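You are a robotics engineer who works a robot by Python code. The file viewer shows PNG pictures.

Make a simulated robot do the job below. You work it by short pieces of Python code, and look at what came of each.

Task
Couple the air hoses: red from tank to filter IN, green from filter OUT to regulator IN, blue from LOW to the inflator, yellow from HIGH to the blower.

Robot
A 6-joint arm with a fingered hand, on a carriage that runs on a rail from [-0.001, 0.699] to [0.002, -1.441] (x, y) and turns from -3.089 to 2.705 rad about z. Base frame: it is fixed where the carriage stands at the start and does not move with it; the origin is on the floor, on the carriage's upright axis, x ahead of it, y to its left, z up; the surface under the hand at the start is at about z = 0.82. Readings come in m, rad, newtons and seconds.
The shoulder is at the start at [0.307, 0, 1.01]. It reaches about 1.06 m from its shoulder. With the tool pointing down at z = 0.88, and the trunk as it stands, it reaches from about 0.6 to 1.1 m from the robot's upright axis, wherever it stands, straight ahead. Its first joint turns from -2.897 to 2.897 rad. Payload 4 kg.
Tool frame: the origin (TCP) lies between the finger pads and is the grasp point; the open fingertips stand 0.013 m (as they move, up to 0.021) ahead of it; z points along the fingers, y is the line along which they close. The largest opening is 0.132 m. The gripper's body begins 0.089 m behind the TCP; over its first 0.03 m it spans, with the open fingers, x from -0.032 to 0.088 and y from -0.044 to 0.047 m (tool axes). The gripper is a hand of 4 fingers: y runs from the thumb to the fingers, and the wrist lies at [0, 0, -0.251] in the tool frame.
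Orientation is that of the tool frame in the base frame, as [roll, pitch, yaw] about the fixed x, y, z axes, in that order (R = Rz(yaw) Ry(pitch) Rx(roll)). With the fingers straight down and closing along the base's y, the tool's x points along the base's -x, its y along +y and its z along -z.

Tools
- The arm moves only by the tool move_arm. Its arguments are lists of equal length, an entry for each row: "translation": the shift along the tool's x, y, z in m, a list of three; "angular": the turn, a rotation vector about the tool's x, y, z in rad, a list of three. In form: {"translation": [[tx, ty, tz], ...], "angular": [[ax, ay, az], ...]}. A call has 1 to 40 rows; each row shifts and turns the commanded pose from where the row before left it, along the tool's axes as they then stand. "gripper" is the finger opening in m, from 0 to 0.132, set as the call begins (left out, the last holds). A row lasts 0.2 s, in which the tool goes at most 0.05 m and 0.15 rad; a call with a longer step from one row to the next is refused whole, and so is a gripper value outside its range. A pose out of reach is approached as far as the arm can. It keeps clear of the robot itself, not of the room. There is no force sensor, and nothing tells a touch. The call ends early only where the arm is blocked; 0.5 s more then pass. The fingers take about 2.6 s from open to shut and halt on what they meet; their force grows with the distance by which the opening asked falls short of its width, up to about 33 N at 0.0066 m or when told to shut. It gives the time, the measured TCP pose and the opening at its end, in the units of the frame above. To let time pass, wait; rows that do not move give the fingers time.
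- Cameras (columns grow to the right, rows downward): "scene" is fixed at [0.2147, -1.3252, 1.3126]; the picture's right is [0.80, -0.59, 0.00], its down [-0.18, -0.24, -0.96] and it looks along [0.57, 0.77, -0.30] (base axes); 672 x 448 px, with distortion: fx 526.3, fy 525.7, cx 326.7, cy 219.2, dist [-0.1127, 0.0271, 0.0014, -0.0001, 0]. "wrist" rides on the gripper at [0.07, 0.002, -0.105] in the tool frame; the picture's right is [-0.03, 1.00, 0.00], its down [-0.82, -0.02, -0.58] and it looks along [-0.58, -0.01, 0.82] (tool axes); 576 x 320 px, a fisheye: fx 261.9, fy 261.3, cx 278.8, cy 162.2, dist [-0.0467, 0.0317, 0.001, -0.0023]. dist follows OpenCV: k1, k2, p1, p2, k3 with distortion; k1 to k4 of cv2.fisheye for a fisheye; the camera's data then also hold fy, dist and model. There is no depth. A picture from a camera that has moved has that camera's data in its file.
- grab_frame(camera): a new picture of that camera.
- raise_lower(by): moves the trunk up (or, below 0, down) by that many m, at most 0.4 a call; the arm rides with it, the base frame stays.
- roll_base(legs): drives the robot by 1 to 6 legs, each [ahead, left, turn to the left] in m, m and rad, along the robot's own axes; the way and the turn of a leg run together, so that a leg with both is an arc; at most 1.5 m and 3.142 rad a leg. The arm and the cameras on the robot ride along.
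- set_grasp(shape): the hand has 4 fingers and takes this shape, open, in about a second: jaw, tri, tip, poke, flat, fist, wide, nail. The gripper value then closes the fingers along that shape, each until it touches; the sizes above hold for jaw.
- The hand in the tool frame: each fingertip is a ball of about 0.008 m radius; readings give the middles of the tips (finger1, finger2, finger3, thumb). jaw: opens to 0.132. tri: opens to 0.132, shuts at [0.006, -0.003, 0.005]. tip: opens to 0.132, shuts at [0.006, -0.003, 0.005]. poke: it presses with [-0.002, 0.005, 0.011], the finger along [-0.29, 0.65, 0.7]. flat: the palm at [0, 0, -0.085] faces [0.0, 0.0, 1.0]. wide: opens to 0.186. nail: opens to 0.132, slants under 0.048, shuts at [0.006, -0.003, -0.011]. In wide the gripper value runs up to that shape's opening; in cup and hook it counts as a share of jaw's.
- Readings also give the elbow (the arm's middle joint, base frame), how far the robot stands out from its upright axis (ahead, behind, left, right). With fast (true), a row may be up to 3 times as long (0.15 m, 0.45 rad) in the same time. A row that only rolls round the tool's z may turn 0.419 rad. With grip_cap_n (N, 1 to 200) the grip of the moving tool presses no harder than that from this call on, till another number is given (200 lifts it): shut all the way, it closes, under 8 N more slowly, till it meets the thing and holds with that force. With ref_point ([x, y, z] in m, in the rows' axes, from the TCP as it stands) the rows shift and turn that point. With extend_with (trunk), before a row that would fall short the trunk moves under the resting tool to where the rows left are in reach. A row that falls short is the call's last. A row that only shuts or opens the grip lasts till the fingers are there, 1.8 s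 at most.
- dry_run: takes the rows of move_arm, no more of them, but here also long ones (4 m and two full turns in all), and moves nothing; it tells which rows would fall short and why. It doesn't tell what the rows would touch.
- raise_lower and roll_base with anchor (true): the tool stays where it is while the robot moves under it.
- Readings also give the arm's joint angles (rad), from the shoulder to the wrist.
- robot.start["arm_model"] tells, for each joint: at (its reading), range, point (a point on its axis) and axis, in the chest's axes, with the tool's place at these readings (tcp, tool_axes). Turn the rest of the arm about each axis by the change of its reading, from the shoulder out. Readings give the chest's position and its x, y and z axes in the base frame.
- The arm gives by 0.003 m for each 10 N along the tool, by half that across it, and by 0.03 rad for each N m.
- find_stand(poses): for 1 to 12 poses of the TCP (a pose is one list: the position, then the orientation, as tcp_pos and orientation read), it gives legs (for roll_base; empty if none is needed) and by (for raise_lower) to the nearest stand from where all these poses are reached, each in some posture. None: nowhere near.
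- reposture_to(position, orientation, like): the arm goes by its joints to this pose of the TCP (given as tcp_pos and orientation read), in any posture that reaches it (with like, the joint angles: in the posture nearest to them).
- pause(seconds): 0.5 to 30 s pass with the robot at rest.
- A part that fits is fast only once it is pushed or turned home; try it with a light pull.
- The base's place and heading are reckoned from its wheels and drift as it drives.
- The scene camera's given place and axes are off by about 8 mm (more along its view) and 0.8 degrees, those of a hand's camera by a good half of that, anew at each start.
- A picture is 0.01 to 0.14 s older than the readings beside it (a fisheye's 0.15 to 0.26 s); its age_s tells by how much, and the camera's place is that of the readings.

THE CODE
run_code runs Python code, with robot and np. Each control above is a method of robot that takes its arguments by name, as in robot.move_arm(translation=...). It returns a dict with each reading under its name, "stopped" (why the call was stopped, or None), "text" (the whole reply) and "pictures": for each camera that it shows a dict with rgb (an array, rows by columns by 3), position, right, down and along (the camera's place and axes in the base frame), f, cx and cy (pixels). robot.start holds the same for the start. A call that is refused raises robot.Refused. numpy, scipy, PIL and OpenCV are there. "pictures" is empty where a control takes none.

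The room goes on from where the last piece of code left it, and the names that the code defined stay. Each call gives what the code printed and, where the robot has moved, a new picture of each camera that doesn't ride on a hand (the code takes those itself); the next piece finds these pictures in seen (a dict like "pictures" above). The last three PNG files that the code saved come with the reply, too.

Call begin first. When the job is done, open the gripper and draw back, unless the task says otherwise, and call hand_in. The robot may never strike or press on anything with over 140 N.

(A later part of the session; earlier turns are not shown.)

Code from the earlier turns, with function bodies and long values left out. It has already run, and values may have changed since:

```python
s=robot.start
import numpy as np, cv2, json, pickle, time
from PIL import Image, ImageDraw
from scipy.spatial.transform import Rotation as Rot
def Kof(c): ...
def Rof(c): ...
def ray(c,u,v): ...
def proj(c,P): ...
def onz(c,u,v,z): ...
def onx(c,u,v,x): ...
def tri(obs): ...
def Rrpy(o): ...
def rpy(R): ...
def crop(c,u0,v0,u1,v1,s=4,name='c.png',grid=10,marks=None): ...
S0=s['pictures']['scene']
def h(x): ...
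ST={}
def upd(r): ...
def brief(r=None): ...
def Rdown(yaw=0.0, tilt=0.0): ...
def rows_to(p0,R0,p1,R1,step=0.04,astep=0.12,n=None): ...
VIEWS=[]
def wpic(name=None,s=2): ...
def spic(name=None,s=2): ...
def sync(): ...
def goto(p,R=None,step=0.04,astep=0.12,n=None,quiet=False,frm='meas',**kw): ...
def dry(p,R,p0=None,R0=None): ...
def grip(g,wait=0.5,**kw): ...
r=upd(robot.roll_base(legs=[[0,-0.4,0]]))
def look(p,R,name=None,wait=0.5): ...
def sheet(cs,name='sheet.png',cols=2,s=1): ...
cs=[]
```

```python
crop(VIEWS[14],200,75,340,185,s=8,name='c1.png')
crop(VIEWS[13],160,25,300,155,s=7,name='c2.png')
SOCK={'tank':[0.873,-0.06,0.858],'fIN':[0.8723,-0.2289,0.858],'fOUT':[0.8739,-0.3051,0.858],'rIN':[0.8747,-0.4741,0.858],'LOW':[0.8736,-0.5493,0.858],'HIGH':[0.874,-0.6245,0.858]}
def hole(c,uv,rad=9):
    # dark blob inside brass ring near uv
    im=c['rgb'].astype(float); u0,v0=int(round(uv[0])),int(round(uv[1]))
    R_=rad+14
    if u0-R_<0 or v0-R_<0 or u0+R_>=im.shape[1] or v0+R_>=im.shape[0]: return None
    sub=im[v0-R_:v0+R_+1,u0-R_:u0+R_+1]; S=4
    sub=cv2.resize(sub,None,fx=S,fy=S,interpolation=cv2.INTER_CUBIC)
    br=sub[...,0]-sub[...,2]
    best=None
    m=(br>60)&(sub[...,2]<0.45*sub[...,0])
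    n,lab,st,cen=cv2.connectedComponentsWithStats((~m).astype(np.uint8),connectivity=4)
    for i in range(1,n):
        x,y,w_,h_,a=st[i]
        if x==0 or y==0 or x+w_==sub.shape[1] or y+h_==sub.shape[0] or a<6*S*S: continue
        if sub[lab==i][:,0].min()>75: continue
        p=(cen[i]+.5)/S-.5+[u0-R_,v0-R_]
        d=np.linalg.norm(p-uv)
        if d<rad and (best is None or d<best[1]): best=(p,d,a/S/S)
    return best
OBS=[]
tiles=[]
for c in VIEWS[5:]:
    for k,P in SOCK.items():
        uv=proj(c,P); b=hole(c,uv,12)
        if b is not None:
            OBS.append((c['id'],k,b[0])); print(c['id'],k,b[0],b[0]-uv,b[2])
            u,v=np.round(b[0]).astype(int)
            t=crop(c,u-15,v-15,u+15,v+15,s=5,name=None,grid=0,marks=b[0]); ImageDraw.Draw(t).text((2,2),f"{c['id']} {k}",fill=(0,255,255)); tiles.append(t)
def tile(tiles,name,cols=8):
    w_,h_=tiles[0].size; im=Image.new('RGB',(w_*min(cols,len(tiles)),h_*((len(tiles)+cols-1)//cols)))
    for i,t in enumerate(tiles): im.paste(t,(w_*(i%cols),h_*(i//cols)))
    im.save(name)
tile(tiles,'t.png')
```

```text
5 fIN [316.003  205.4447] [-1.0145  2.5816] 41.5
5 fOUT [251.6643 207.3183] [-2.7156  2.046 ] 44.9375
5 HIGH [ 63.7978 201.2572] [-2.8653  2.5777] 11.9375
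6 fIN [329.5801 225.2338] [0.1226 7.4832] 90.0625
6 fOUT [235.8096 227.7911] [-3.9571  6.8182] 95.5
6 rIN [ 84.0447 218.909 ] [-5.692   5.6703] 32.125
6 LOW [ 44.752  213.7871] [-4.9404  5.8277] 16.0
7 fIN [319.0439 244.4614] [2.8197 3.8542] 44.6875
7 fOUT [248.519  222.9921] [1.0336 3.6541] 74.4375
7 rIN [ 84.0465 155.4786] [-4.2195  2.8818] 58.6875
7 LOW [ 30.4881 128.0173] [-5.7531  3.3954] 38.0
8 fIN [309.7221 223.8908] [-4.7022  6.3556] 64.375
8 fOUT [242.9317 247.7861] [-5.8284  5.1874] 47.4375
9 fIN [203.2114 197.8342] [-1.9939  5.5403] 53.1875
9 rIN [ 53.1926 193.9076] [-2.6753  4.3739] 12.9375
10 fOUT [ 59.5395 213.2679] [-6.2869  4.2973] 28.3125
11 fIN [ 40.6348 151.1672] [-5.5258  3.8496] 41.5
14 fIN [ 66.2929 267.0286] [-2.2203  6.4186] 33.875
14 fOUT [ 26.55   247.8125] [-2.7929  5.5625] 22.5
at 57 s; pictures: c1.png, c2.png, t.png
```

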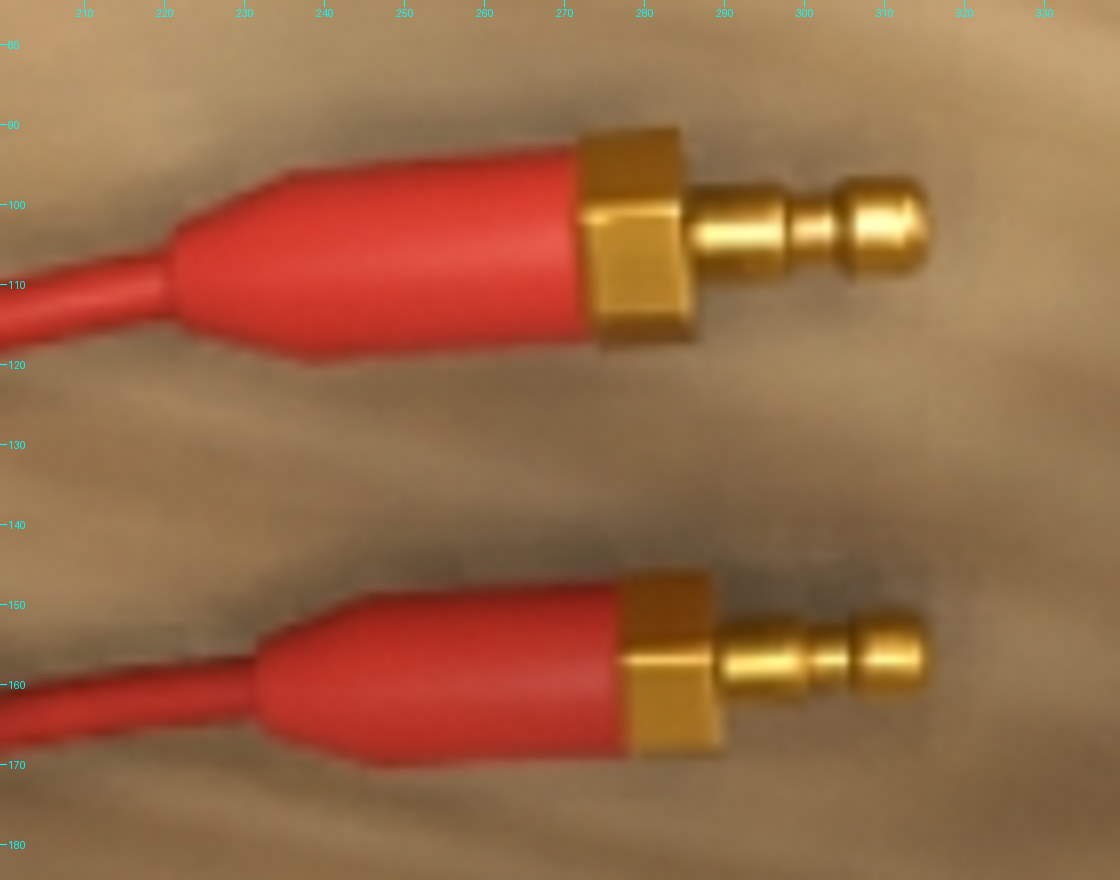

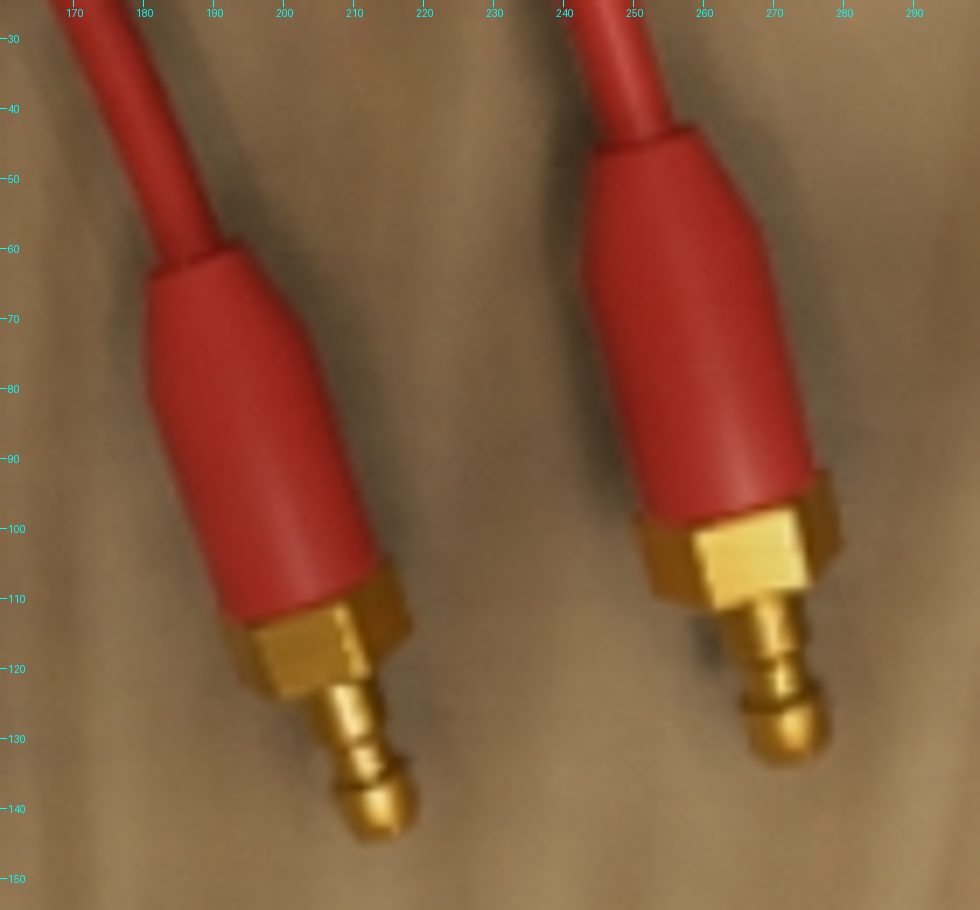

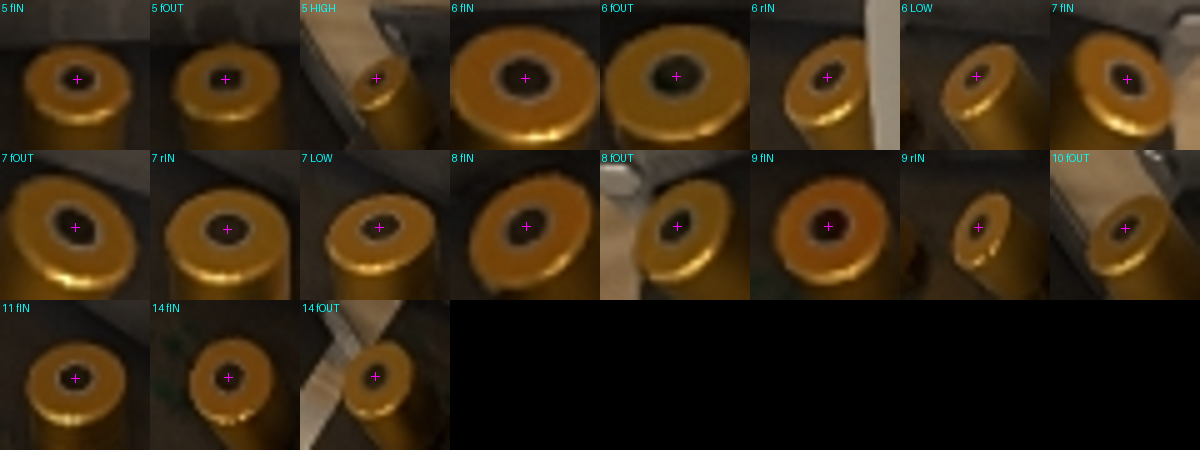

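```python
print(tri([(VIEWS[10],320,222),(VIEWS[8],499,134),(VIEWS[11],193,232)]))
SOCK['tank']=tri([(VIEWS[10],320,222),(VIEWS[8],499,134),(VIEWS[11],193,232)])[0]
for k in ['fIN','fOUT','rIN','LOW']:
    p,e=tri([(VIEWS[i],*uv) for i,kk,uv in OBS if kk==k]); print(k,p,e*1e3); SOCK[k]=p
OBS=[]
for c in VIEWS[5:]:
    for k,P in SOCK.items():
        uv=proj(c,P); b=hole(c,uv,7)
        if b is not None and b[2]>12: OBS.append((c['id'],k,b[0]))
print([(i,k) for i,k,_ in OBS])
# camera in tool frame from the given data
for c in VIEWS[5:]:
    print(c['tR'].T@(c['position']-c['tp']), (c['tR'].T@Rof(c)).T.ravel())
```

```text
(array([ 0.8739, -0.028 ,  0.8623]), array([0.0007, 0.0002, 0.0005]))
fIN [ 0.8699 -0.2299  0.8669] [2.0058 1.2477 2.1139 3.2812 0.9074 1.5852 3.5672]
fOUT [ 0.8701 -0.3061  0.8676] [2.0601 1.3321 1.6919 2.3125 1.0164 4.1937]
rIN [ 0.8723 -0.4739  0.8673] [1.6742 1.0725 0.8768]
LOW [ 0.8708 -0.547   0.8697] [0.8622 0.8622]
[(5, 'fIN'), (5, 'fOUT'), (6, 'tank'), (6, 'fIN'), (6, 'fOUT'), (6, 'rIN'), (6, 'LOW'), (7, 'fIN'), (7, 'fOUT'), (7, 'rIN'), (7, 'LOW'), (8, 'tank'), (8, 'fIN'), (8, 'fOUT'), (9, 'fIN'), (9, 'rIN'), (10, 'tank'), (10, 'fOUT'), (11, 'tank'), (11, 'fIN'), (12, 'tank'), (14, 'fIN'), (14, 'fOUT')]
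[ 0.0702  0.0004 -0.1041] [-0.0249  0.9997 -0.0011 -0.8167 -0.0209 -0.5767 -0.5765 -0.0134  0.8169]
[ 0.0712  0.0017 -0.1064] [-0.0267  0.9996 -0.0002 -0.8152 -0.0219 -0.5787 -0.5785 -0.0153  0.8154]
[ 0.0706  0.0021 -0.1043] [-0.024   0.9997  0.0007 -0.8154 -0.0191 -0.5787 -0.5784 -0.0145  0.8155]
[ 0.0699  0.     -0.1029] [-0.027   0.9996 -0.0001 -0.8152 -0.0221 -0.5788 -0.5786 -0.0156  0.8154]
[ 0.0718  0.0039 -0.1038] [-0.0234  0.9997 -0.0009 -0.8169 -0.0197 -0.5765 -0.5763 -0.0128  0.8172]
[ 0.0706  0.0007 -0.1047] [-0.0243  0.9997 -0.0003 -0.8154 -0.0199 -0.5785 -0.5784 -0.0138  0.8156]
[ 0.0703  0.0022 -0.1048] [-0.027   0.9996 -0.0007 -0.816  -0.0223 -0.5776 -0.5774 -0.015   0.8162]
[ 0.0689  0.0024 -0.1049] [-0.0252  0.9997  0.0015 -0.8156 -0.0196 -0.5783 -0.578  -0.0158  0.8158]
[ 0.0691  0.0027 -0.1048] [-0.0243  0.9997  0.0004 -0.8153 -0.0195 -0.5789 -0.5786 -0.0144  0.8155]
[ 0.0693  0.0032 -0.1049] [-0.0219  0.9998  0.0006 -0.8157 -0.0176 -0.5783 -0.5782 -0.0132  0.8158]
at 57 s; pictures: none, as the robot has not moved
```

```python
from scipy.optimize import least_squares
C_T=np.mean([c['tR'].T@(c['position']-c['tp']) for c in VIEWS],0)
C_R=Rot.from_matrix([c['tR'].T@Rof(c) for c in VIEWS]).mean().as_matrix()
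print(C_T,C_R)
def camx(c,x,mode='cam',d=None):
    if mode=='cam': P,R=np.array(c['position'],float),Rot.from_matrix(Rof(c)).as_matrix()
    elif mode=='tcp': P,R=c['tp']+c['tR']@C_T,c['tR']@C_R
    else:
        P=(np.array(c['position'],float)+c['tp']+c['tR']@C_T)/2; R=Rot.from_matrix([Rof(c),c['tR']@C_R]).mean().as_matrix()
    Rt=R@C_R.T
    P=P+Rt@x[:3]; R=R@Rot.from_rotvec(x[3:6]).as_matrix()
    if d is not None:
        P=P+d[:3]; R=Rot.from_rotvec(d[3:6]).as_matrix()@R
    o=dict(c); o['position']=P; o['right'],o['down'],o['along']=R.T
    return o
def BA(OBS,mode,P0):
    keys=sorted({k for _,k,_ in OBS})
    def res(z):
        x=z[:6]; P=dict(zip(keys,z[6:].reshape(-1,3))); cc={}
        out=[]
        for i,k,uv in OBS:
            if i not in cc: cc[i]=camx(VIEWS[i],x,mode)
            out+=list((proj(cc[i],P[k])-uv)/0.4)
        return np.array(out+list(x[:3]/0.004)+list(x[3:]/0.008))
    z=np.r_[np.zeros(6),np.ravel([P0[k] for k in keys])]
    s_=least_squares(res,z,x_scale=0.001)
    cov=np.linalg.inv(s_.jac.T@s_.jac)
    print(mode,'rms px',np.sqrt(np.mean(s_.fun[:-6]**2))*.4,'x',s_.x[:6],'sd',np.sqrt(np.diag(cov))[:6])
    return s_.x[:6],dict(zip(keys,s_.x[6:].reshape(-1,3)))
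for m in ['cam','tcp','avg']:
    x,P=BA(OBS,m,SOCK); print(P)
```

```text
[ 0.0702  0.0018 -0.1048] [[-0.0249 -0.8156 -0.578 ]
 [ 0.9997 -0.0202 -0.0146]
 [ 0.0002 -0.5782  0.8159]]
cam rms px 0.7273892440919904 x [ 0.0053 -0.0011  0.0044 -0.0112 -0.0008  0.0081] sd [0.0006 0.0007 0.0016 0.0023 0.0021 0.001 ]
{'LOW': array([ 0.8657, -0.5497,  0.8656]), 'fIN': array([ 0.8667, -0.2322,  0.8641]), 'fOUT': array([ 0.8664, -0.3088,  0.8646]), 'rIN': array([ 0.8692, -0.4778,  0.8624]), 'tank': array([ 0.8639, -0.0318,  0.8663])}
tcp rms px 0.3129587843201805 x [ 0.002  -0.001   0.0017 -0.0034 -0.0027  0.0079] sd [0.0006 0.0007 0.0016 0.0023 0.0021 0.001 ]
{'LOW': array([ 0.872 , -0.5541,  0.8641]), 'fIN': array([ 0.8681, -0.2326,  0.8668]), 'fOUT': array([ 0.8682, -0.3084,  0.8665]), 'rIN': array([ 0.8693, -0.4756,  0.8663]), 'tank': array([ 0.8676, -0.0303,  0.8667])}
avg rms px 0.35464142172487817 x [ 0.0037 -0.0011  0.0031 -0.0074 -0.0018  0.0079] sd [0.0006 0.0007 0.0016 0.0023 0.0021 0.001 ]
{'LOW': array([ 0.8688, -0.5518,  0.8648]), 'fIN': array([ 0.8674, -0.2324,  0.8655]), 'fOUT': array([ 0.8673, -0.3086,  0.8655]), 'rIN': array([ 0.8692, -0.4767,  0.8644]), 'tank': array([ 0.8657, -0.0311,  0.8665])}
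at 57 s; pictures: none, as the robot has not moved
```

```python
def Rx(a): return Rot.from_euler('x',a).as_matrix()
goto([0.66,-0.1,0.95],Rdown(0),quiet=True)
cs=[]
poses=[([0.76,-0.24,0.94],Rx(0.45)@Rdown(0,0.1)),([0.76,-0.29,0.94],Rx(-0.45)@Rdown(0,0.1)),([0.78,-0.27,0.93],Rdown(0,0.5)),([0.72,-0.27,0.98],Rdown(0,-0.25)),
([0.79,-0.03,0.90],Rdown(0,0.2)),([0.77,-0.09,0.90],Rdown(0.4,0.))]
for p,R in poses:
    t=dry(p,R); print(t.split('\n')[0])
    if t.startswith('every'): cs.append(look(p,R))
sheet(cs)
```

```text
every row is in reach
view 15 [ 0.7596 -0.2396  0.9399] [2.696 0.091 3.1  ] [-0.119, 0.246, 0.0, 2.138, 0.682, 0.712, -1.939] [0.3085, -0.4018, 1.0097]
every row is in reach
view 16 [ 0.7599 -0.2907  0.9408] [-2.689  0.087 -3.098] [-0.469, 0.344, 0.0, 1.99, -0.536, 1.002, -0.785] [0.3085, -0.4018, 1.0097]
every row is in reach
view 17 [ 0.779  -0.2691  0.9302] [-3.14   0.504 -3.137] [-0.353, 0.168, 0.0, 2.311, -0.749, 0.251, -0.524] [0.3085, -0.4018, 1.0097]
every row is in reach
view 18 [ 0.7202 -0.2699  0.9798] [ 3.141 -0.244 -3.141] [-0.265, 0.288, 0.0, 1.892, 0.068, 1.199, -1.333] [0.3085, -0.4018, 1.0097]
every row is in reach
view 19 [ 0.7893 -0.0289  0.9003] [3.136 0.199 3.138] [-0.702, 0.539, 0.0, 1.716, -0.188, 0.74, -0.73] [0.3085, -0.4018, 1.0097]
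every row is in reach
view 20 [ 0.77   -0.0903  0.9007] [ 3.141  0.002 -2.738] [-0.586, 0.506, 0.0, 1.759, 0.0, 0.873, -1.381] [0.3085, -0.4018, 1.0097]
at 73 s; pictures: scene, sheet.png
```

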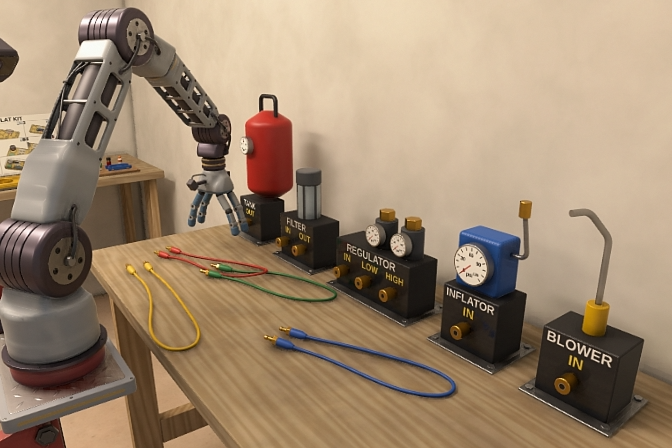

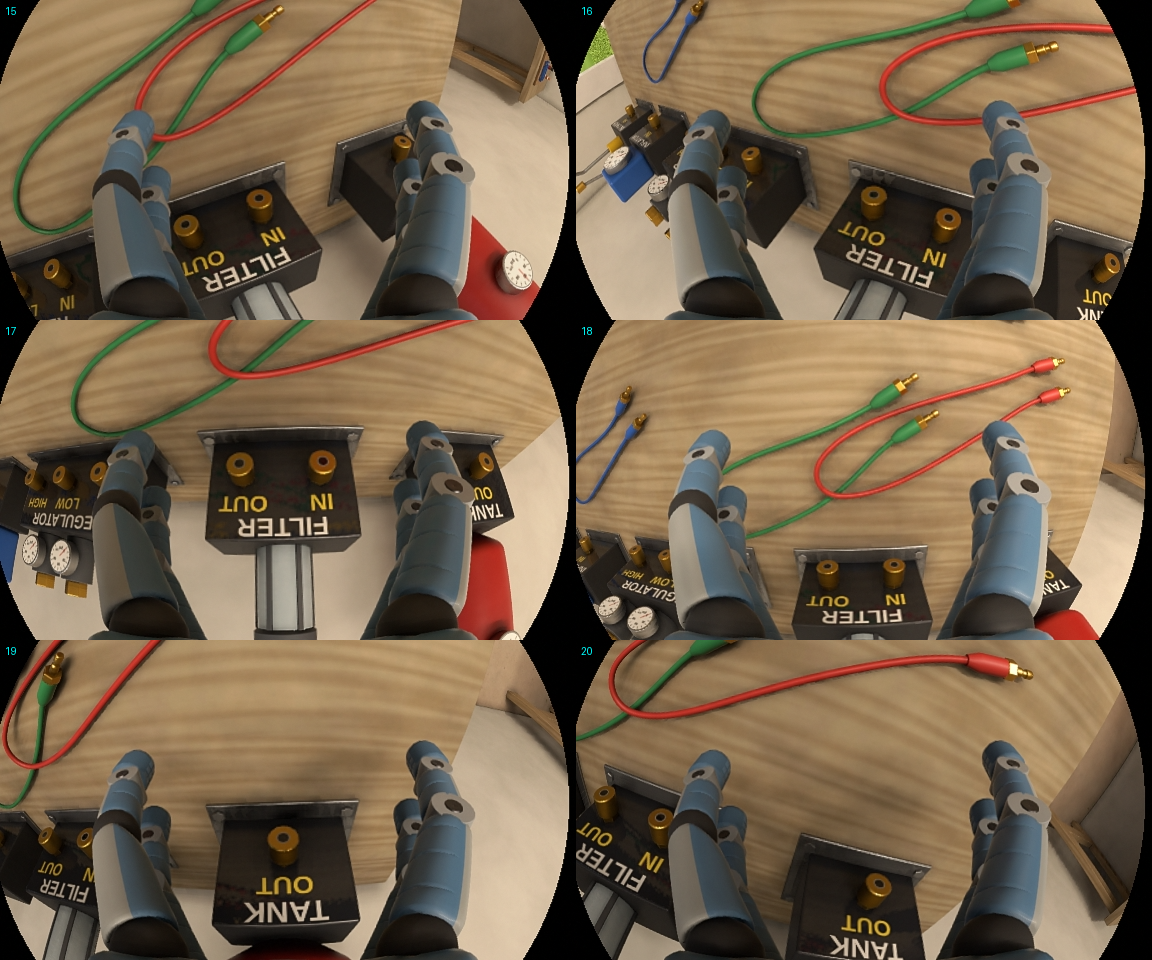

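```python
x,P=BA(OBS,'tcp',SOCK); SOCK.update(P)
OBS=[]
for c in VIEWS[5:]:
    cc=camx(c,x,'tcp')
    for k,P in SOCK.items():
        uv=proj(cc,P); b=hole(c,uv,5)
        if b is not None and b[2]>12: OBS.append((c['id'],k,b[0]))
print(len(OBS))
for m in ['cam','avg','tcp']:
    x,P=BA(OBS,m,SOCK); print(P)
XC=x; SOCK.update(P)
def cal(c): return camx(c,XC,'tcp')
for i,k,uv in OBS: print(i,k,np.round(proj(cal(VIEWS[i]),SOCK[k])-uv,1),end='; ')
print()
# red plug features: ball centre of the tip, rear end of the sleeve
fe={'A_ball':[(14,310.3,102.6),(13,272,128)],'A_rear':[(14,221,109),(13,251.5,45.5)],'B_ball':[(14,311,156),(13,213,138.8)],'B_rear':[(14,231.5,160),(13,187.5,62.5)]}
for k,v in fe.items():
    p,e=tri([(cal(VIEWS[i]),u,v_) for i,u,v_ in v]); print(k,p,e*1e3)
```

```text
tcp rms px 0.3129587843201805 x [ 0.002  -0.001   0.0017 -0.0034 -0.0027  0.0079] sd [0.0006 0.0007 0.0016 0.0023 0.0021 0.001 ]
43
cam rms px 0.7127565369908453 x [ 0.0041  0.0003 -0.0004 -0.0105 -0.003   0.0088] sd [0.0004 0.0004 0.0004 0.0015 0.0014 0.0006]
{'LOW': array([ 0.8681, -0.5517,  0.8682]), 'fIN': array([ 0.8672, -0.2317,  0.8689]), 'fOUT': array([ 0.8671, -0.308 ,  0.8692]), 'rIN': array([ 0.8685, -0.4767,  0.8677]), 'tank': array([ 0.8663, -0.0302,  0.8695])}
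avg rms px 0.42245693702256804 x [ 0.0031  0.0003 -0.0012 -0.0087 -0.0037  0.0078] sd [0.0004 0.0004 0.0004 0.0015 0.0014 0.0006]
{'LOW': array([ 0.8692, -0.5512,  0.8693]), 'fIN': array([ 0.8678, -0.2317,  0.87  ]), 'fOUT': array([ 0.8678, -0.3077,  0.8701]), 'rIN': array([ 0.8683, -0.4752,  0.8697]), 'tank': array([ 0.8676, -0.0296,  0.8697])}
tcp rms px 0.43838384396483954 x [ 0.0021  0.0003 -0.002  -0.0067 -0.0044  0.0067] sd [0.0004 0.0004 0.0004 0.0015 0.0013 0.0006]
{'LOW': array([ 0.8704, -0.5508,  0.8704]), 'fIN': array([ 0.8684, -0.2316,  0.871 ]), 'fOUT': array([ 0.8686, -0.3074,  0.871 ]), 'rIN': array([ 0.8682, -0.4738,  0.8717]), 'tank': array([ 0.8689, -0.029 ,  0.8698])}
5 fIN [0.  0.1]; 5 fOUT [0.2 0.1]; 6 tank [-0.1  0.2]; 6 fIN [-0.2 -0. ]; 6 fOUT [-0.4 -0.2]; 6 rIN [-1.  -0.7]; 6 LOW [-0.5 -0.4]; 7 fIN [-0.4  0.6]; 7 fOUT [-0.4  0.5]; 7 rIN [-0.1  0.5]; 7 LOW [-0.1  0.7]; 8 tank [-0.2  0. ]; 8 fIN [-0.  -0.3]; 8 fOUT [-0.1 -0.4]; 9 fIN [ 1.2 -0. ]; 9 rIN [0.6 0.1]; 10 tank [ 0.1 -0.2]; 10 fOUT [-0.   0.1]; 11 tank [ 0.5 -0.4]; 11 fIN [-0.2 -0.8]; 12 tank [-0.6  0.7]; 14 fIN [0.5 0.2]; 14 fOUT [0.4 0.3]; 15 tank [0.4 0.8]; 15 fIN [0.6 0.9]; 15 fOUT [0.5 0.7]; 15 rIN [0.1 0.2]; 16 tank [ 0.1 -0.3]; 16 fIN [0.5 0.1]; 16 fOUT [0.8 0.2]; 16 rIN [0.6 0.3]; 17 tank [-0.7 -0.2]; 17 fIN [-0.5 -0.1]; 17 fOUT [-0.3 -0.1]; 17 rIN [-0.2 -0.2]; 17 LOW [ 0.2 -0.5]; 18 fIN [-0.3 -0.4]; 18 fOUT [-0.1 -0.4]; 19 tank [-0.7  0.1]; 19 fIN [-0.3  0.3]; 20 tank [ 0.5 -0.4]; 20 fIN [-0.1 -0.8]; 20 fOUT [-0.2 -0.8]; 
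A_ball [ 0.6237 -0.0039  0.8297] [0.0722 0.0722]
A_rear [ 0.6419 -0.0556  0.8303] [0.6193 0.6193]
B_ball [0.6617 0.0096 0.8291] [0.2271 0.2271]
B_rear [ 0.6786 -0.0426  0.8305] [0.6548 0.6548]
at 73 s; pictures: none, as the robot has not moved
```

```python
def BA2(OBS,P0,mode='avg',x0=None,sp=0.0006,sa=0.0012,fixx=None,verbose=True):
    keys=sorted({k for _,k,_ in OBS}); ids=sorted({i for i,_,_ in OBS}); nk=len(keys)
    def res(z):
        x=z[:6] if fixx is None else fixx; P=dict(zip(keys,z[6:6+3*nk].reshape(-1,3))); D=dict(zip(ids,z[6+3*nk:].reshape(-1,6)))
        cc={i:camx(VIEWS[i],x,mode,D[i]) for i in ids}
        out=[(proj(cc[i],P[k])-uv)/0.25 for i,k,uv in OBS]
        return np.r_[np.ravel(out),z[:3]/0.004,z[3:6]/0.008,np.ravel([np.r_[D[i][:3]/sp,D[i][3:]/sa] for i in ids])]
    z=np.r_[np.zeros(6) if x0 is None else x0,np.ravel([P0[k] for k in keys]),np.zeros(6*len(ids))]
    s_=least_squares(res,z,x_scale=0.001)
    sd=np.sqrt(np.diag(np.linalg.inv(s_.jac.T@s_.jac)))
    P=dict(zip(keys,s_.x[6:6+3*nk].reshape(-1,3)))
    if verbose:
        print(mode,'cost',s_.cost,'rms px',np.sqrt(np.mean(s_.fun[:2*len(OBS)]**2))*.25,'x',s_.x[:6],'sd',sd[:6])
        for j,k in enumerate(keys): print('  ',k,P[k],np.round(sd[6+3*j:9+3*j]*1e3,1))
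    return s_.x[:6],P
for m in ['avg','tcp']:
    x,P=BA2(OBS,SOCK,m)
sc=spic()
crop(sc,170,80,330,260,s=5,name='c1.png')
crop(S0,140,0,260,100,s=7,name='c2.png')
crop(VIEWS[15],460,200,560,320,s=6,name='c3.png')
```

```text
avg cost 9.87279394987159 rms px 0.05201591281975112 x [ 0.0027  0.0005 -0.0013 -0.0072 -0.0041  0.0075] sd [0.0005 0.0006 0.0009 0.0017 0.0018 0.0014]
   LOW [ 0.8693 -0.5513  0.8694] [1.5 1.9 1.4]
   fIN [ 0.8678 -0.2316  0.8699] [0.6 0.6 0.8]
   fOUT [ 0.8681 -0.3076  0.8699] [0.7 0.6 0.9]
   rIN [ 0.8687 -0.4753  0.8697] [1.1 1.1 1.2]
   tank [ 0.8674 -0.0295  0.8698] [0.9 0.6 1. ]
tcp cost 14.20714269165979 rms px 0.06905319358598823 x [ 0.0021  0.0008 -0.0014 -0.0068 -0.0051  0.0063] sd [0.0005 0.0006 0.0009 0.0017 0.0018 0.0014]
   LOW [ 0.87   -0.5504  0.8706] [1.5 1.9 1.4]
   fIN [ 0.8684 -0.2313  0.8705] [0.6 0.6 0.8]
   fOUT [ 0.8687 -0.3072  0.8706] [0.7 0.6 0.9]
   rIN [ 0.8693 -0.4745  0.8708] [1.1 1.1 1.2]
   tank [ 0.8686 -0.0289  0.8694] [0.9 0.6 1. ]
at 73 s; pictures: c1.png, c2.png, c3.png
```

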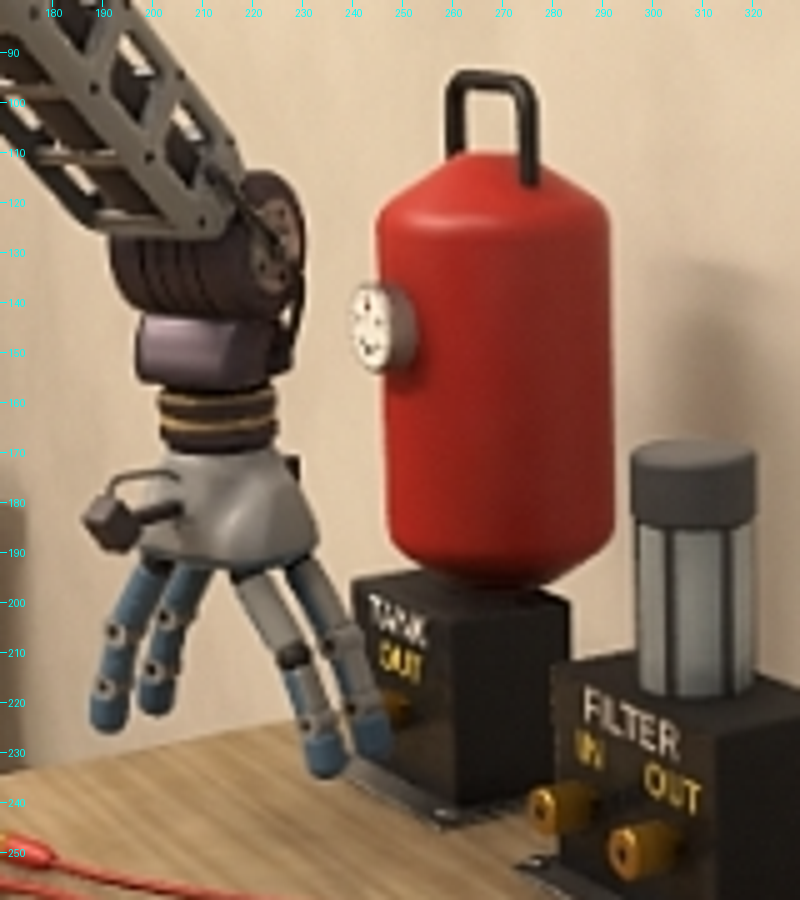

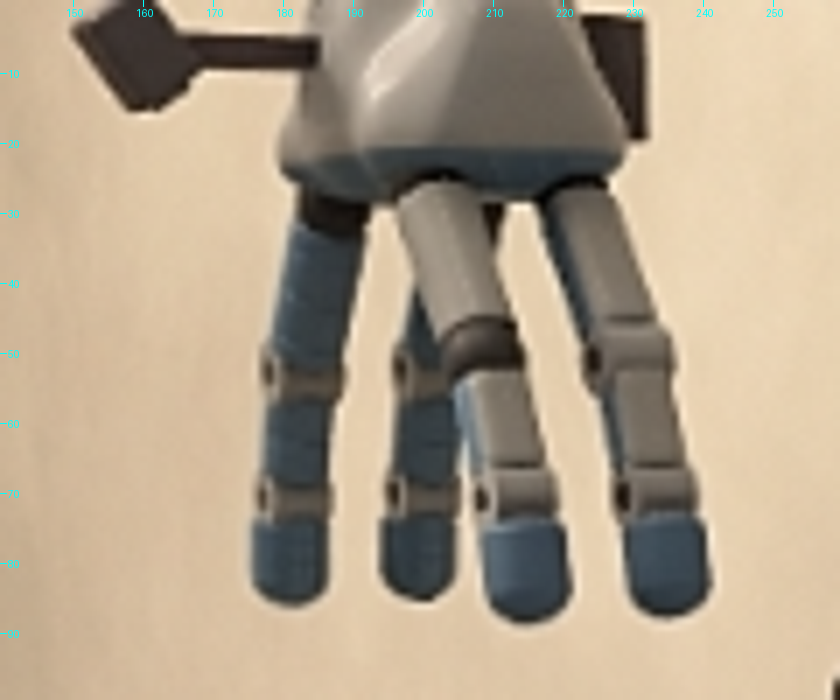

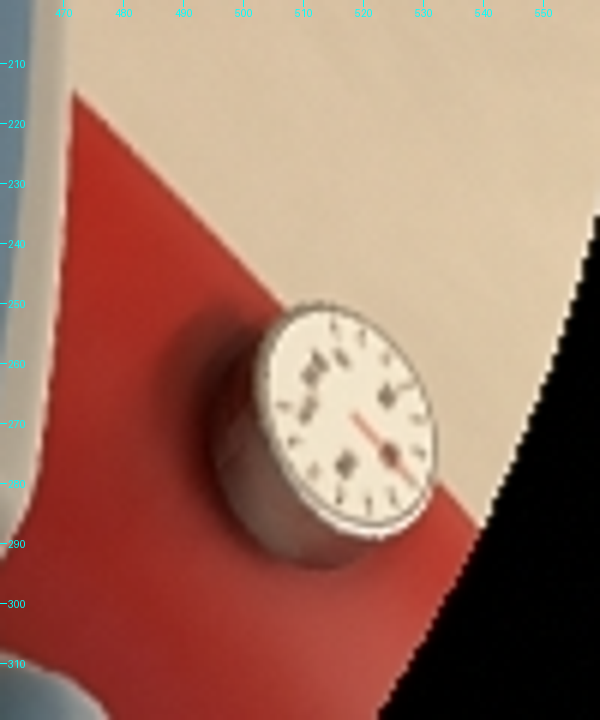

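```python
XC,P=BA2(OBS,SOCK,'avg',verbose=False); SOCK.update(P)
def cal(c): return camx(c,XC,'avg')
tips20=ST['p']+(ST['R']@np.array([[.018,.074,.005],[-.018,.074,.005],[-.018,-.074,.005],[.018,-.074,.005]]).T).T
print(proj(sc,tips20))
R0=Rrpy(s['orientation']); tips0=np.array(s['tcp_pos'])+(R0@np.array([[.018,.074,.005],[-.018,.074,.005],[-.018,-.074,.005],[.018,-.074,.005]]).T).T
print(proj(sc,tips0))
for k in SOCK: print(k,proj(sc,SOCK[k]))
crop(S0,230,210,400,310,s=7,name='c1.png')
print(tri([(cal(VIEWS[15]),518,268.5),(sc,243.3,145),(cal(VIEWS[1]),469,207)]))
```

```text
[[193.2952 219.4673]
 [202.5535 216.0982]
 [244.5949 224.4328]
 [235.6711 228.1725]]
[[184.1096  79.6564]
 [201.7969  78.9879]
 [236.8686  81.0982]
 [217.4879  81.8245]]
tank [241.0229 219.3194]
fIN [278.0856 238.0401]
fOUT [294.4449 246.3132]
rIN [336.4215 267.4669]
LOW [358.7854 278.7217]
HIGH [383.9435 295.2299]
(array([ 0.8863, -0.0308,  1.0869]), array([0.0025, 0.0054, 0.004 ]))
at 73 s; pictures: c1.png
```

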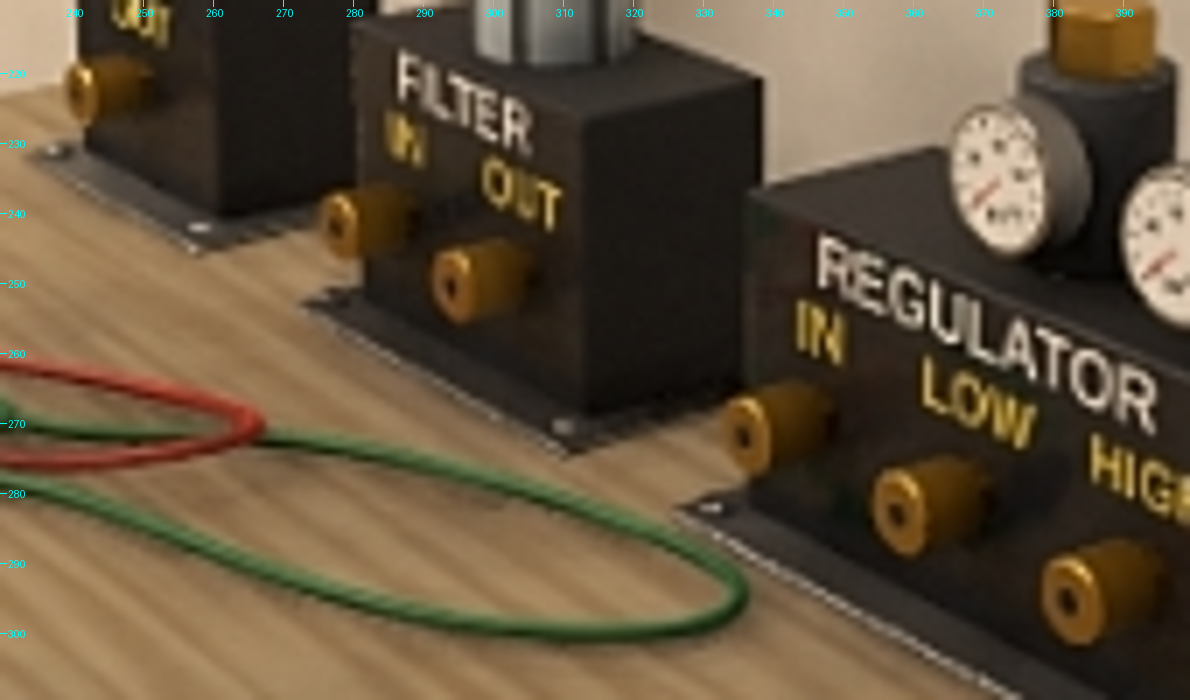

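```python
fe={'A_ball':[(14,310.3,102.6),(13,272,128)],'A_rear':[(14,221,109),(13,251.5,45.5)],'B_ball':[(14,311,156),(13,213,138.8)],'B_rear':[(14,231.5,160),(13,187.5,62.5)]}
F={}
for k,v in fe.items():
    p,e=tri([(cal(VIEWS[i]),u,v_) for i,u,v_ in v]); print(k,p,e*1e3); F[k]=p
# plug model: s measured from the hex front (s=0), + toward the tip
PROF=dict(sleeve=[(-0.0395,0.0043),(-0.030,0.0072),(-0.008,0.0072)],hex=[(-0.008,0.0078),(0,0.0078)],nip=[(0,0.0036),(0.0075,0.0036)],ball=[(0.0115,0.0036),(0.016,0.0036),(0.0175,0.0028),(0.018,0.002)])
def rings(p,d,prof,n=24):
    d=d/np.linalg.norm(d); a=np.cross(d,[0,0,1.]); a/=np.linalg.norm(a); b=np.cross(d,a); t=np.linspace(0,2*np.pi,n,endpoint=False)
    return np.vstack([p+d*s_+r*(np.outer(np.cos(t),a)+np.outer(np.sin(t),b)) for s_,r in prof])
def overlay(c,plugs,s=6,name='o.png',box=None,marks=None,pad=15):
    hulls=[]
    for p,d in plugs:
        for k,pr in PROF.items(): hulls.append(cv2.convexHull(proj(c,rings(p,d,pr)).astype(np.float32))[:,0])
    if box is None:
        al=np.vstack(hulls+([np.atleast_2d(marks)] if marks is not None else [])); box=(int(al[:,0].min()-pad),int(al[:,1].min()-pad),int(al[:,0].max()+pad),int(al[:,1].max()+pad))
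    im=crop(c,*box,s=s,name=None,marks=marks); dr=ImageDraw.Draw(im)
    for h_ in hulls:
        q=[((u-box[0]+.5)*s,(v-box[1]+.5)*s) for u,v in h_]; dr.line(q+q[:1],fill=(0,255,255))
    if name: im.save(name)
    return im
PL={}
for k in 'AB':
    d=F[k+'_ball']-F[k+'_rear']; print(np.linalg.norm(d),np.arctan2(d[1],d[0])); d/=np.linalg.norm(d); PL['red'+k]=(F[k+'_ball']-d*0.015,d)
def hcat(ims,name):
    im=Image.new('RGB',(sum(i.size[0] for i in ims),max(i.size[1] for i in ims))); x=0
    for i in ims: im.paste(i,(x,0)); x+=i.size[0]
    im.save(name)
hcat([overlay(cal(VIEWS[i]),list(PL.values()),name=None) for i in (13,14)],'o1.png')
hcat([overlay(cal(VIEWS[i]),list(PL.values()),name=None) for i in (11,12)],'o2.png')
```

```text
A_ball [ 0.6233 -0.0032  0.8284] [0.396 0.396]
A_rear [ 0.6416 -0.0552  0.8288] [0.1025 0.1025]
B_ball [0.6615 0.0105 0.8276] [0.227 0.227]
B_rear [ 0.6786 -0.042   0.8289] [0.1423 0.1423]
0.05514674365974586 1.9097030268080457
0.055233461597346364 1.886454825994333
at 73 s; pictures: o1.png, o2.png
```

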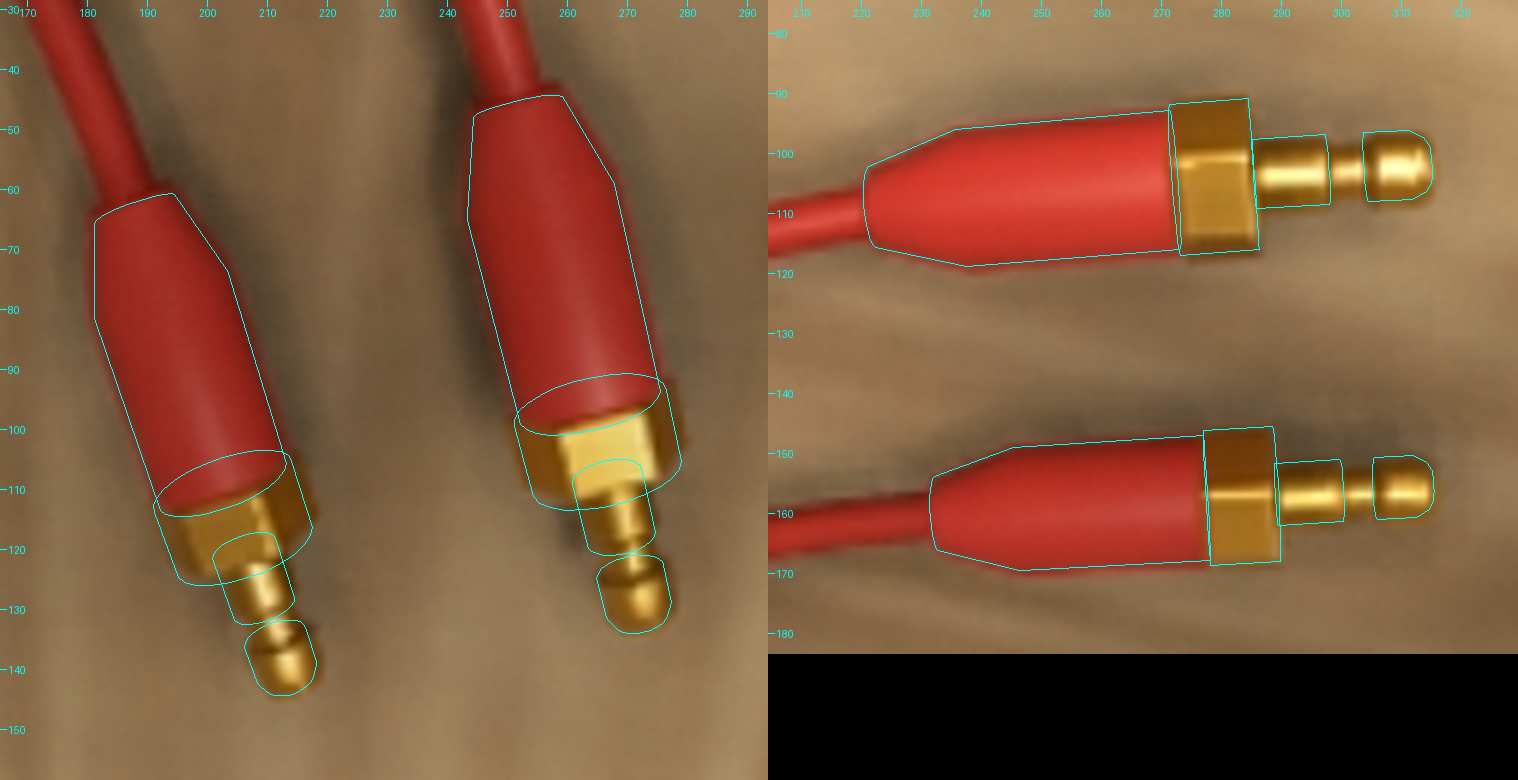

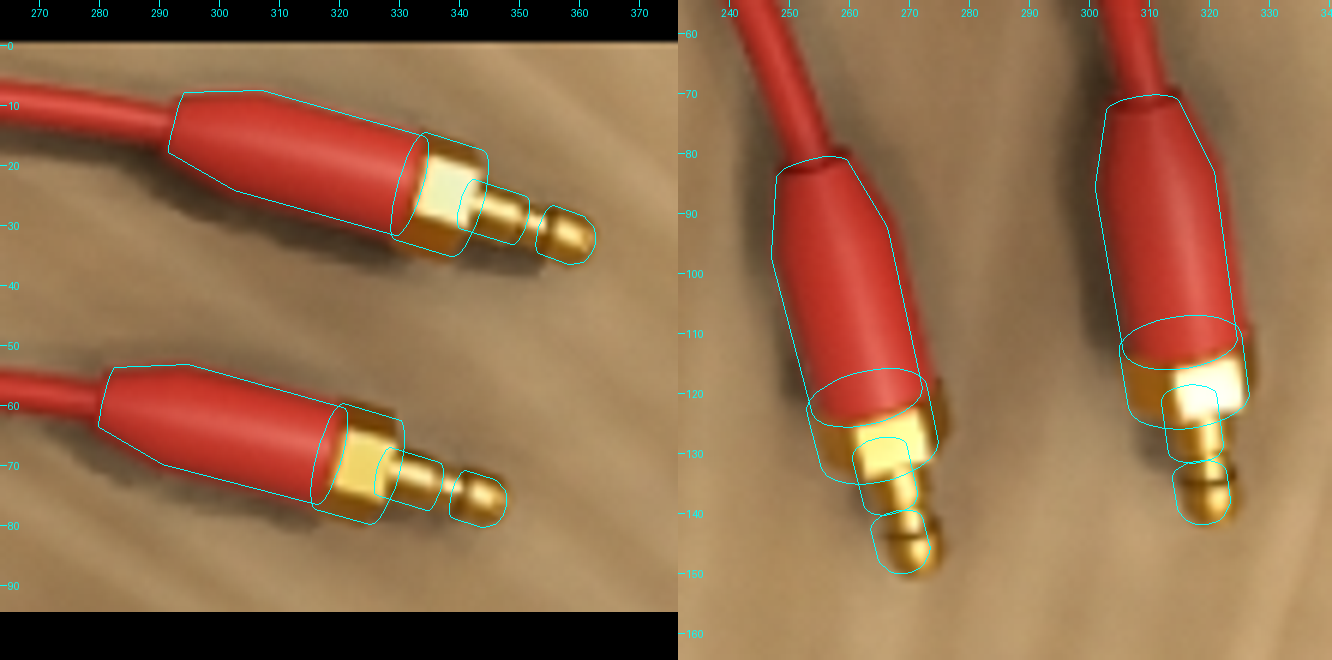

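```python
def fine(p,R,tol=0.0007,it=3,**kw):
    p=np.array(p,float)
    r=goto(p,R,quiet=True,**kw)
    for i in range(it):
        if r['stopped'] or (np.linalg.norm(ST['p']-p)<tol and np.linalg.norm(Rot.from_matrix(ST['R']@R.T).as_rotvec())<0.005): break
        r=goto(p,R,quiet=True)
    print('t',r['clock'],'p',ST['p'],'err mm',np.round((ST['p']-p)*1e3,1),'aerr',np.round(Rot.from_matrix(ST['R']@R.T).as_rotvec(),3),'gap',r['finger_gap'],'stop',r['stopped'])
    return r
p,d=PL['redB']; yaw=np.arctan2(d[1],d[0]); g=p-0.029*d; print(g,yaw)
goto([0.70,-0.05,0.93],Rdown(0.6),quiet=True)
print(dry([g[0],g[1],0.88],Rdown(yaw)))
goto([g[0],g[1],0.88],Rdown(yaw),gripper=0.026)
upd(robot.pause(seconds=1))
fine([g[0],g[1],0.856],Rdown(yaw))
upd(robot.pause(seconds=.5)); c=wpic('w1.png'); print(ST['r']['text'])
overlay(cal(c),list(PL.values()),name='o1.png')
```

```text
[ 0.6752 -0.0313  0.8286] 1.886454825994333
every row is in reach
fingertips at the last pose, as now bent (base frame): [[0.61, -0.07, 0.875], [0.599, -0.036, 0.874], [0.74, 0.01, 0.874], [0.751, -0.025, 0.875]]
t 76.8 p [ 0.6742 -0.0317  0.8788] err mm [-1.  -0.4 -1.2] aerr [-0.004  0.003 -0.002] gap 0.0246 stop None
t 79.8 p [ 0.6763 -0.0322  0.8567] err mm [ 1.1 -0.9  0.7] aerr [-0.    -0.008  0.005] gap 0.0251 stop None
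clock: 80.3
tcp_pos: [0.6763, -0.0323, 0.8566]
orientation: [-3.134, -0.003, -1.25]
finger_gap: 0.0251
shape: jaw
fingertips: [[0.0183, 0.0204, 0.0049], [-0.0185, 0.0211, 0.0055], [-0.0177, -0.0209, 0.0045], [0.0178, -0.0222, 0.0048]]
joint angles: [-0.784, 0.506, 0.0, 1.909, -0.009, 0.723, -2.665]
elbow: [0.477, -0.2289, 1.3603]
trunk travel left (down, up): [-0.325, 0.303]
robot x, y, heading: [0.0019, -0.4043, 0.0]
stands out: [0.744, 0.3, 1.332, 1.269]
chest position: [0.3085, -0.4018, 1.0097]
chest axes: [[1.0, 0.0056, 0.0], [-0.0056, 1.0, 0.0], [0.0, 0.0, 1.0]]
at 80 s; pictures: scene, w1.png, o1.png
```

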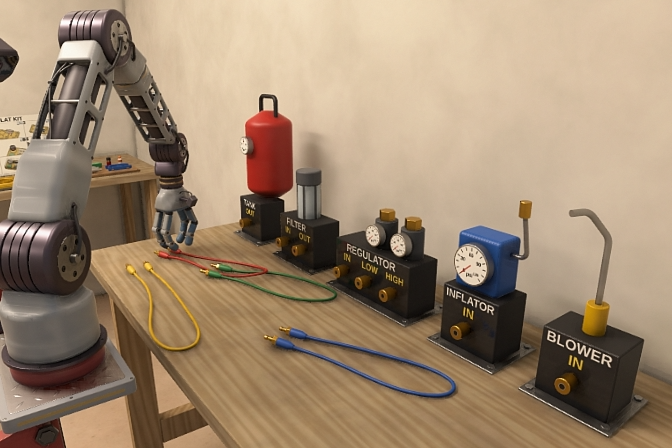

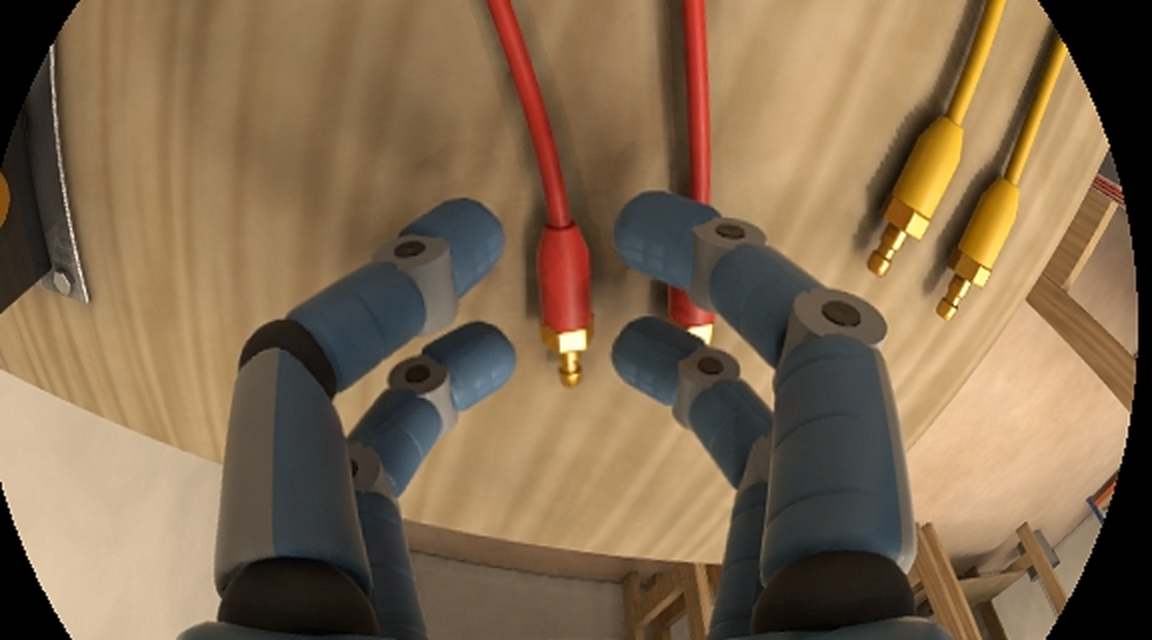

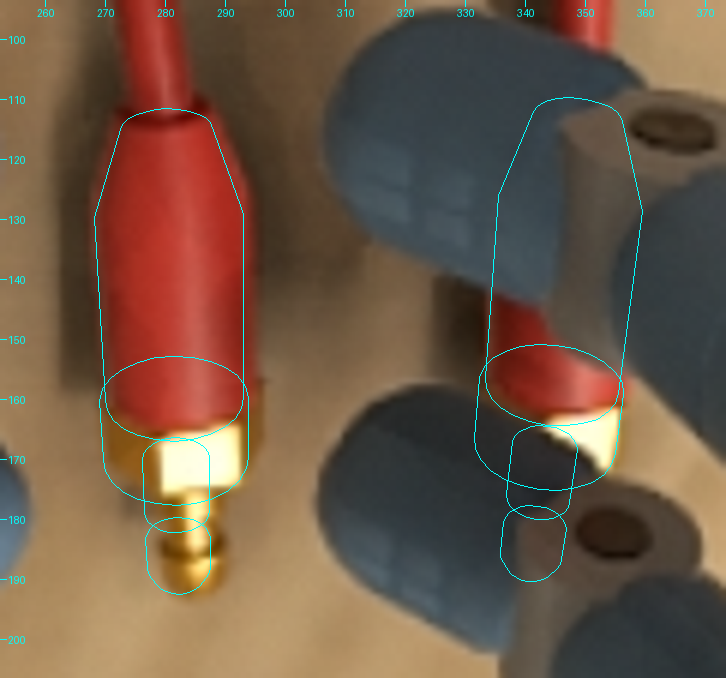

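```python
def rel(dp,da=(0,0,0),n=1,show=True,**kw):
    # base-frame shift / rotation vector, open loop
    R=ST['R']; p0=ST['p'].copy()
    T,A=rows_to(p0,R,p0+np.array(dp,float),Rot.from_rotvec(da).as_matrix()@R,n=n)
    r=upd(robot.move_arm(translation=T,angular=A,**kw))
    if show: print('t',r['clock'],'asked',np.round(np.array(dp)*1e3,1),'got',np.round((ST['p']-p0)*1e3,1),'da',np.round(Rot.from_matrix(ST['R']@R.T).as_rotvec(),3),'p',ST['p'],'gap',r['finger_gap'],r['stopped'] or '')
    return r
for dp in [[0,0,0],[0,0,0],[0,0,.001],[0,0,.001],[0,0,.001],[0,0,.003],[.001,0,0],[.001,0,0],[-.001,0,0],[-.001,0,0],[-.001,0,0],[0,.001,0],[0,0,-.002],[0,0,-.002],[0,0,-.002]]:
    rel(dp)
```

```text
t 80.6 asked [0. 0. 0.] got [0. 0. 0.] da [0. 0. 0.] p [ 0.6763 -0.0323  0.8566] gap 0.0251 
t 80.9 asked [0. 0. 0.] got [0. 0. 0.] da [0. 0. 0.] p [ 0.6763 -0.0323  0.8566] gap 0.0251 
t 81.4 asked [0. 0. 1.] got [-0.9 -0.6  0.6] da [0. 0. 0.] p [ 0.6754 -0.0329  0.8572] gap 0.0251 
t 81.8 asked [0. 0. 1.] got [0.  0.9 1.3] da [0. 0. 0.] p [ 0.6754 -0.032   0.8585] gap 0.0251 
t 82.3 asked [0. 0. 1.] got [ 0.6 -0.1  1.4] da [0. 0. 0.] p [ 0.676  -0.0321  0.8599] gap 0.0251 
t 82.9 asked [0. 0. 3.] got [0.3 0.6 2. ] da [0. 0. 0.] p [ 0.6763 -0.0315  0.8619] gap 0.0251 
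t 83.3 asked [1. 0. 0.] got [-0.4 -0.2 -0.8] da [0. 0. 0.] p [ 0.6759 -0.0317  0.8611] gap 0.0251 
t 83.8 asked [1. 0. 0.] got [1.7 0.5 0.7] da [0. 0. 0.] p [ 0.6776 -0.0312  0.8618] gap 0.0251 
t 84.3 asked [-1.  0.  0.] got [-0.7 -0.5  1.4] da [0. 0. 0.] p [ 0.6769 -0.0317  0.8632] gap 0.0251 
t 84.7 asked [-1.  0.  0.] got [-0.9 -0.4 -0.9] da [0. 0. 0.] p [ 0.676  -0.0321  0.8623] gap 0.0251 
t 85.1 asked [-1.  0.  0.] got [-1.5 -0.6 -0.7] da [0. 0. 0.] p [ 0.6745 -0.0327  0.8616] gap 0.0251 
t 85.8 asked [0. 1. 0.] got [-1.4  1.7 -0.2] da [0. 0. 0.] p [ 0.6731 -0.031   0.8614] gap 0.0251 
t 86.2 asked [ 0.  0. -2.] got [ 1.4  0.7 -1.4] da [0. 0. 0.] p [ 0.6745 -0.0303  0.86  ] gap 0.0251 
t 86.8 asked [ 0.  0. -2.] got [ 0.  -1.6 -0.6] da [0. 0. 0.] p [ 0.6745 -0.0319  0.8594] gap 0.0251 
t 87.4 asked [ 0.  0. -2.] got [ 1.1  0.9 -2.9] da [0. 0. 0.] p [ 0.6756 -0.031   0.8565] gap 0.0251
at 87 s; pictures: scene
```

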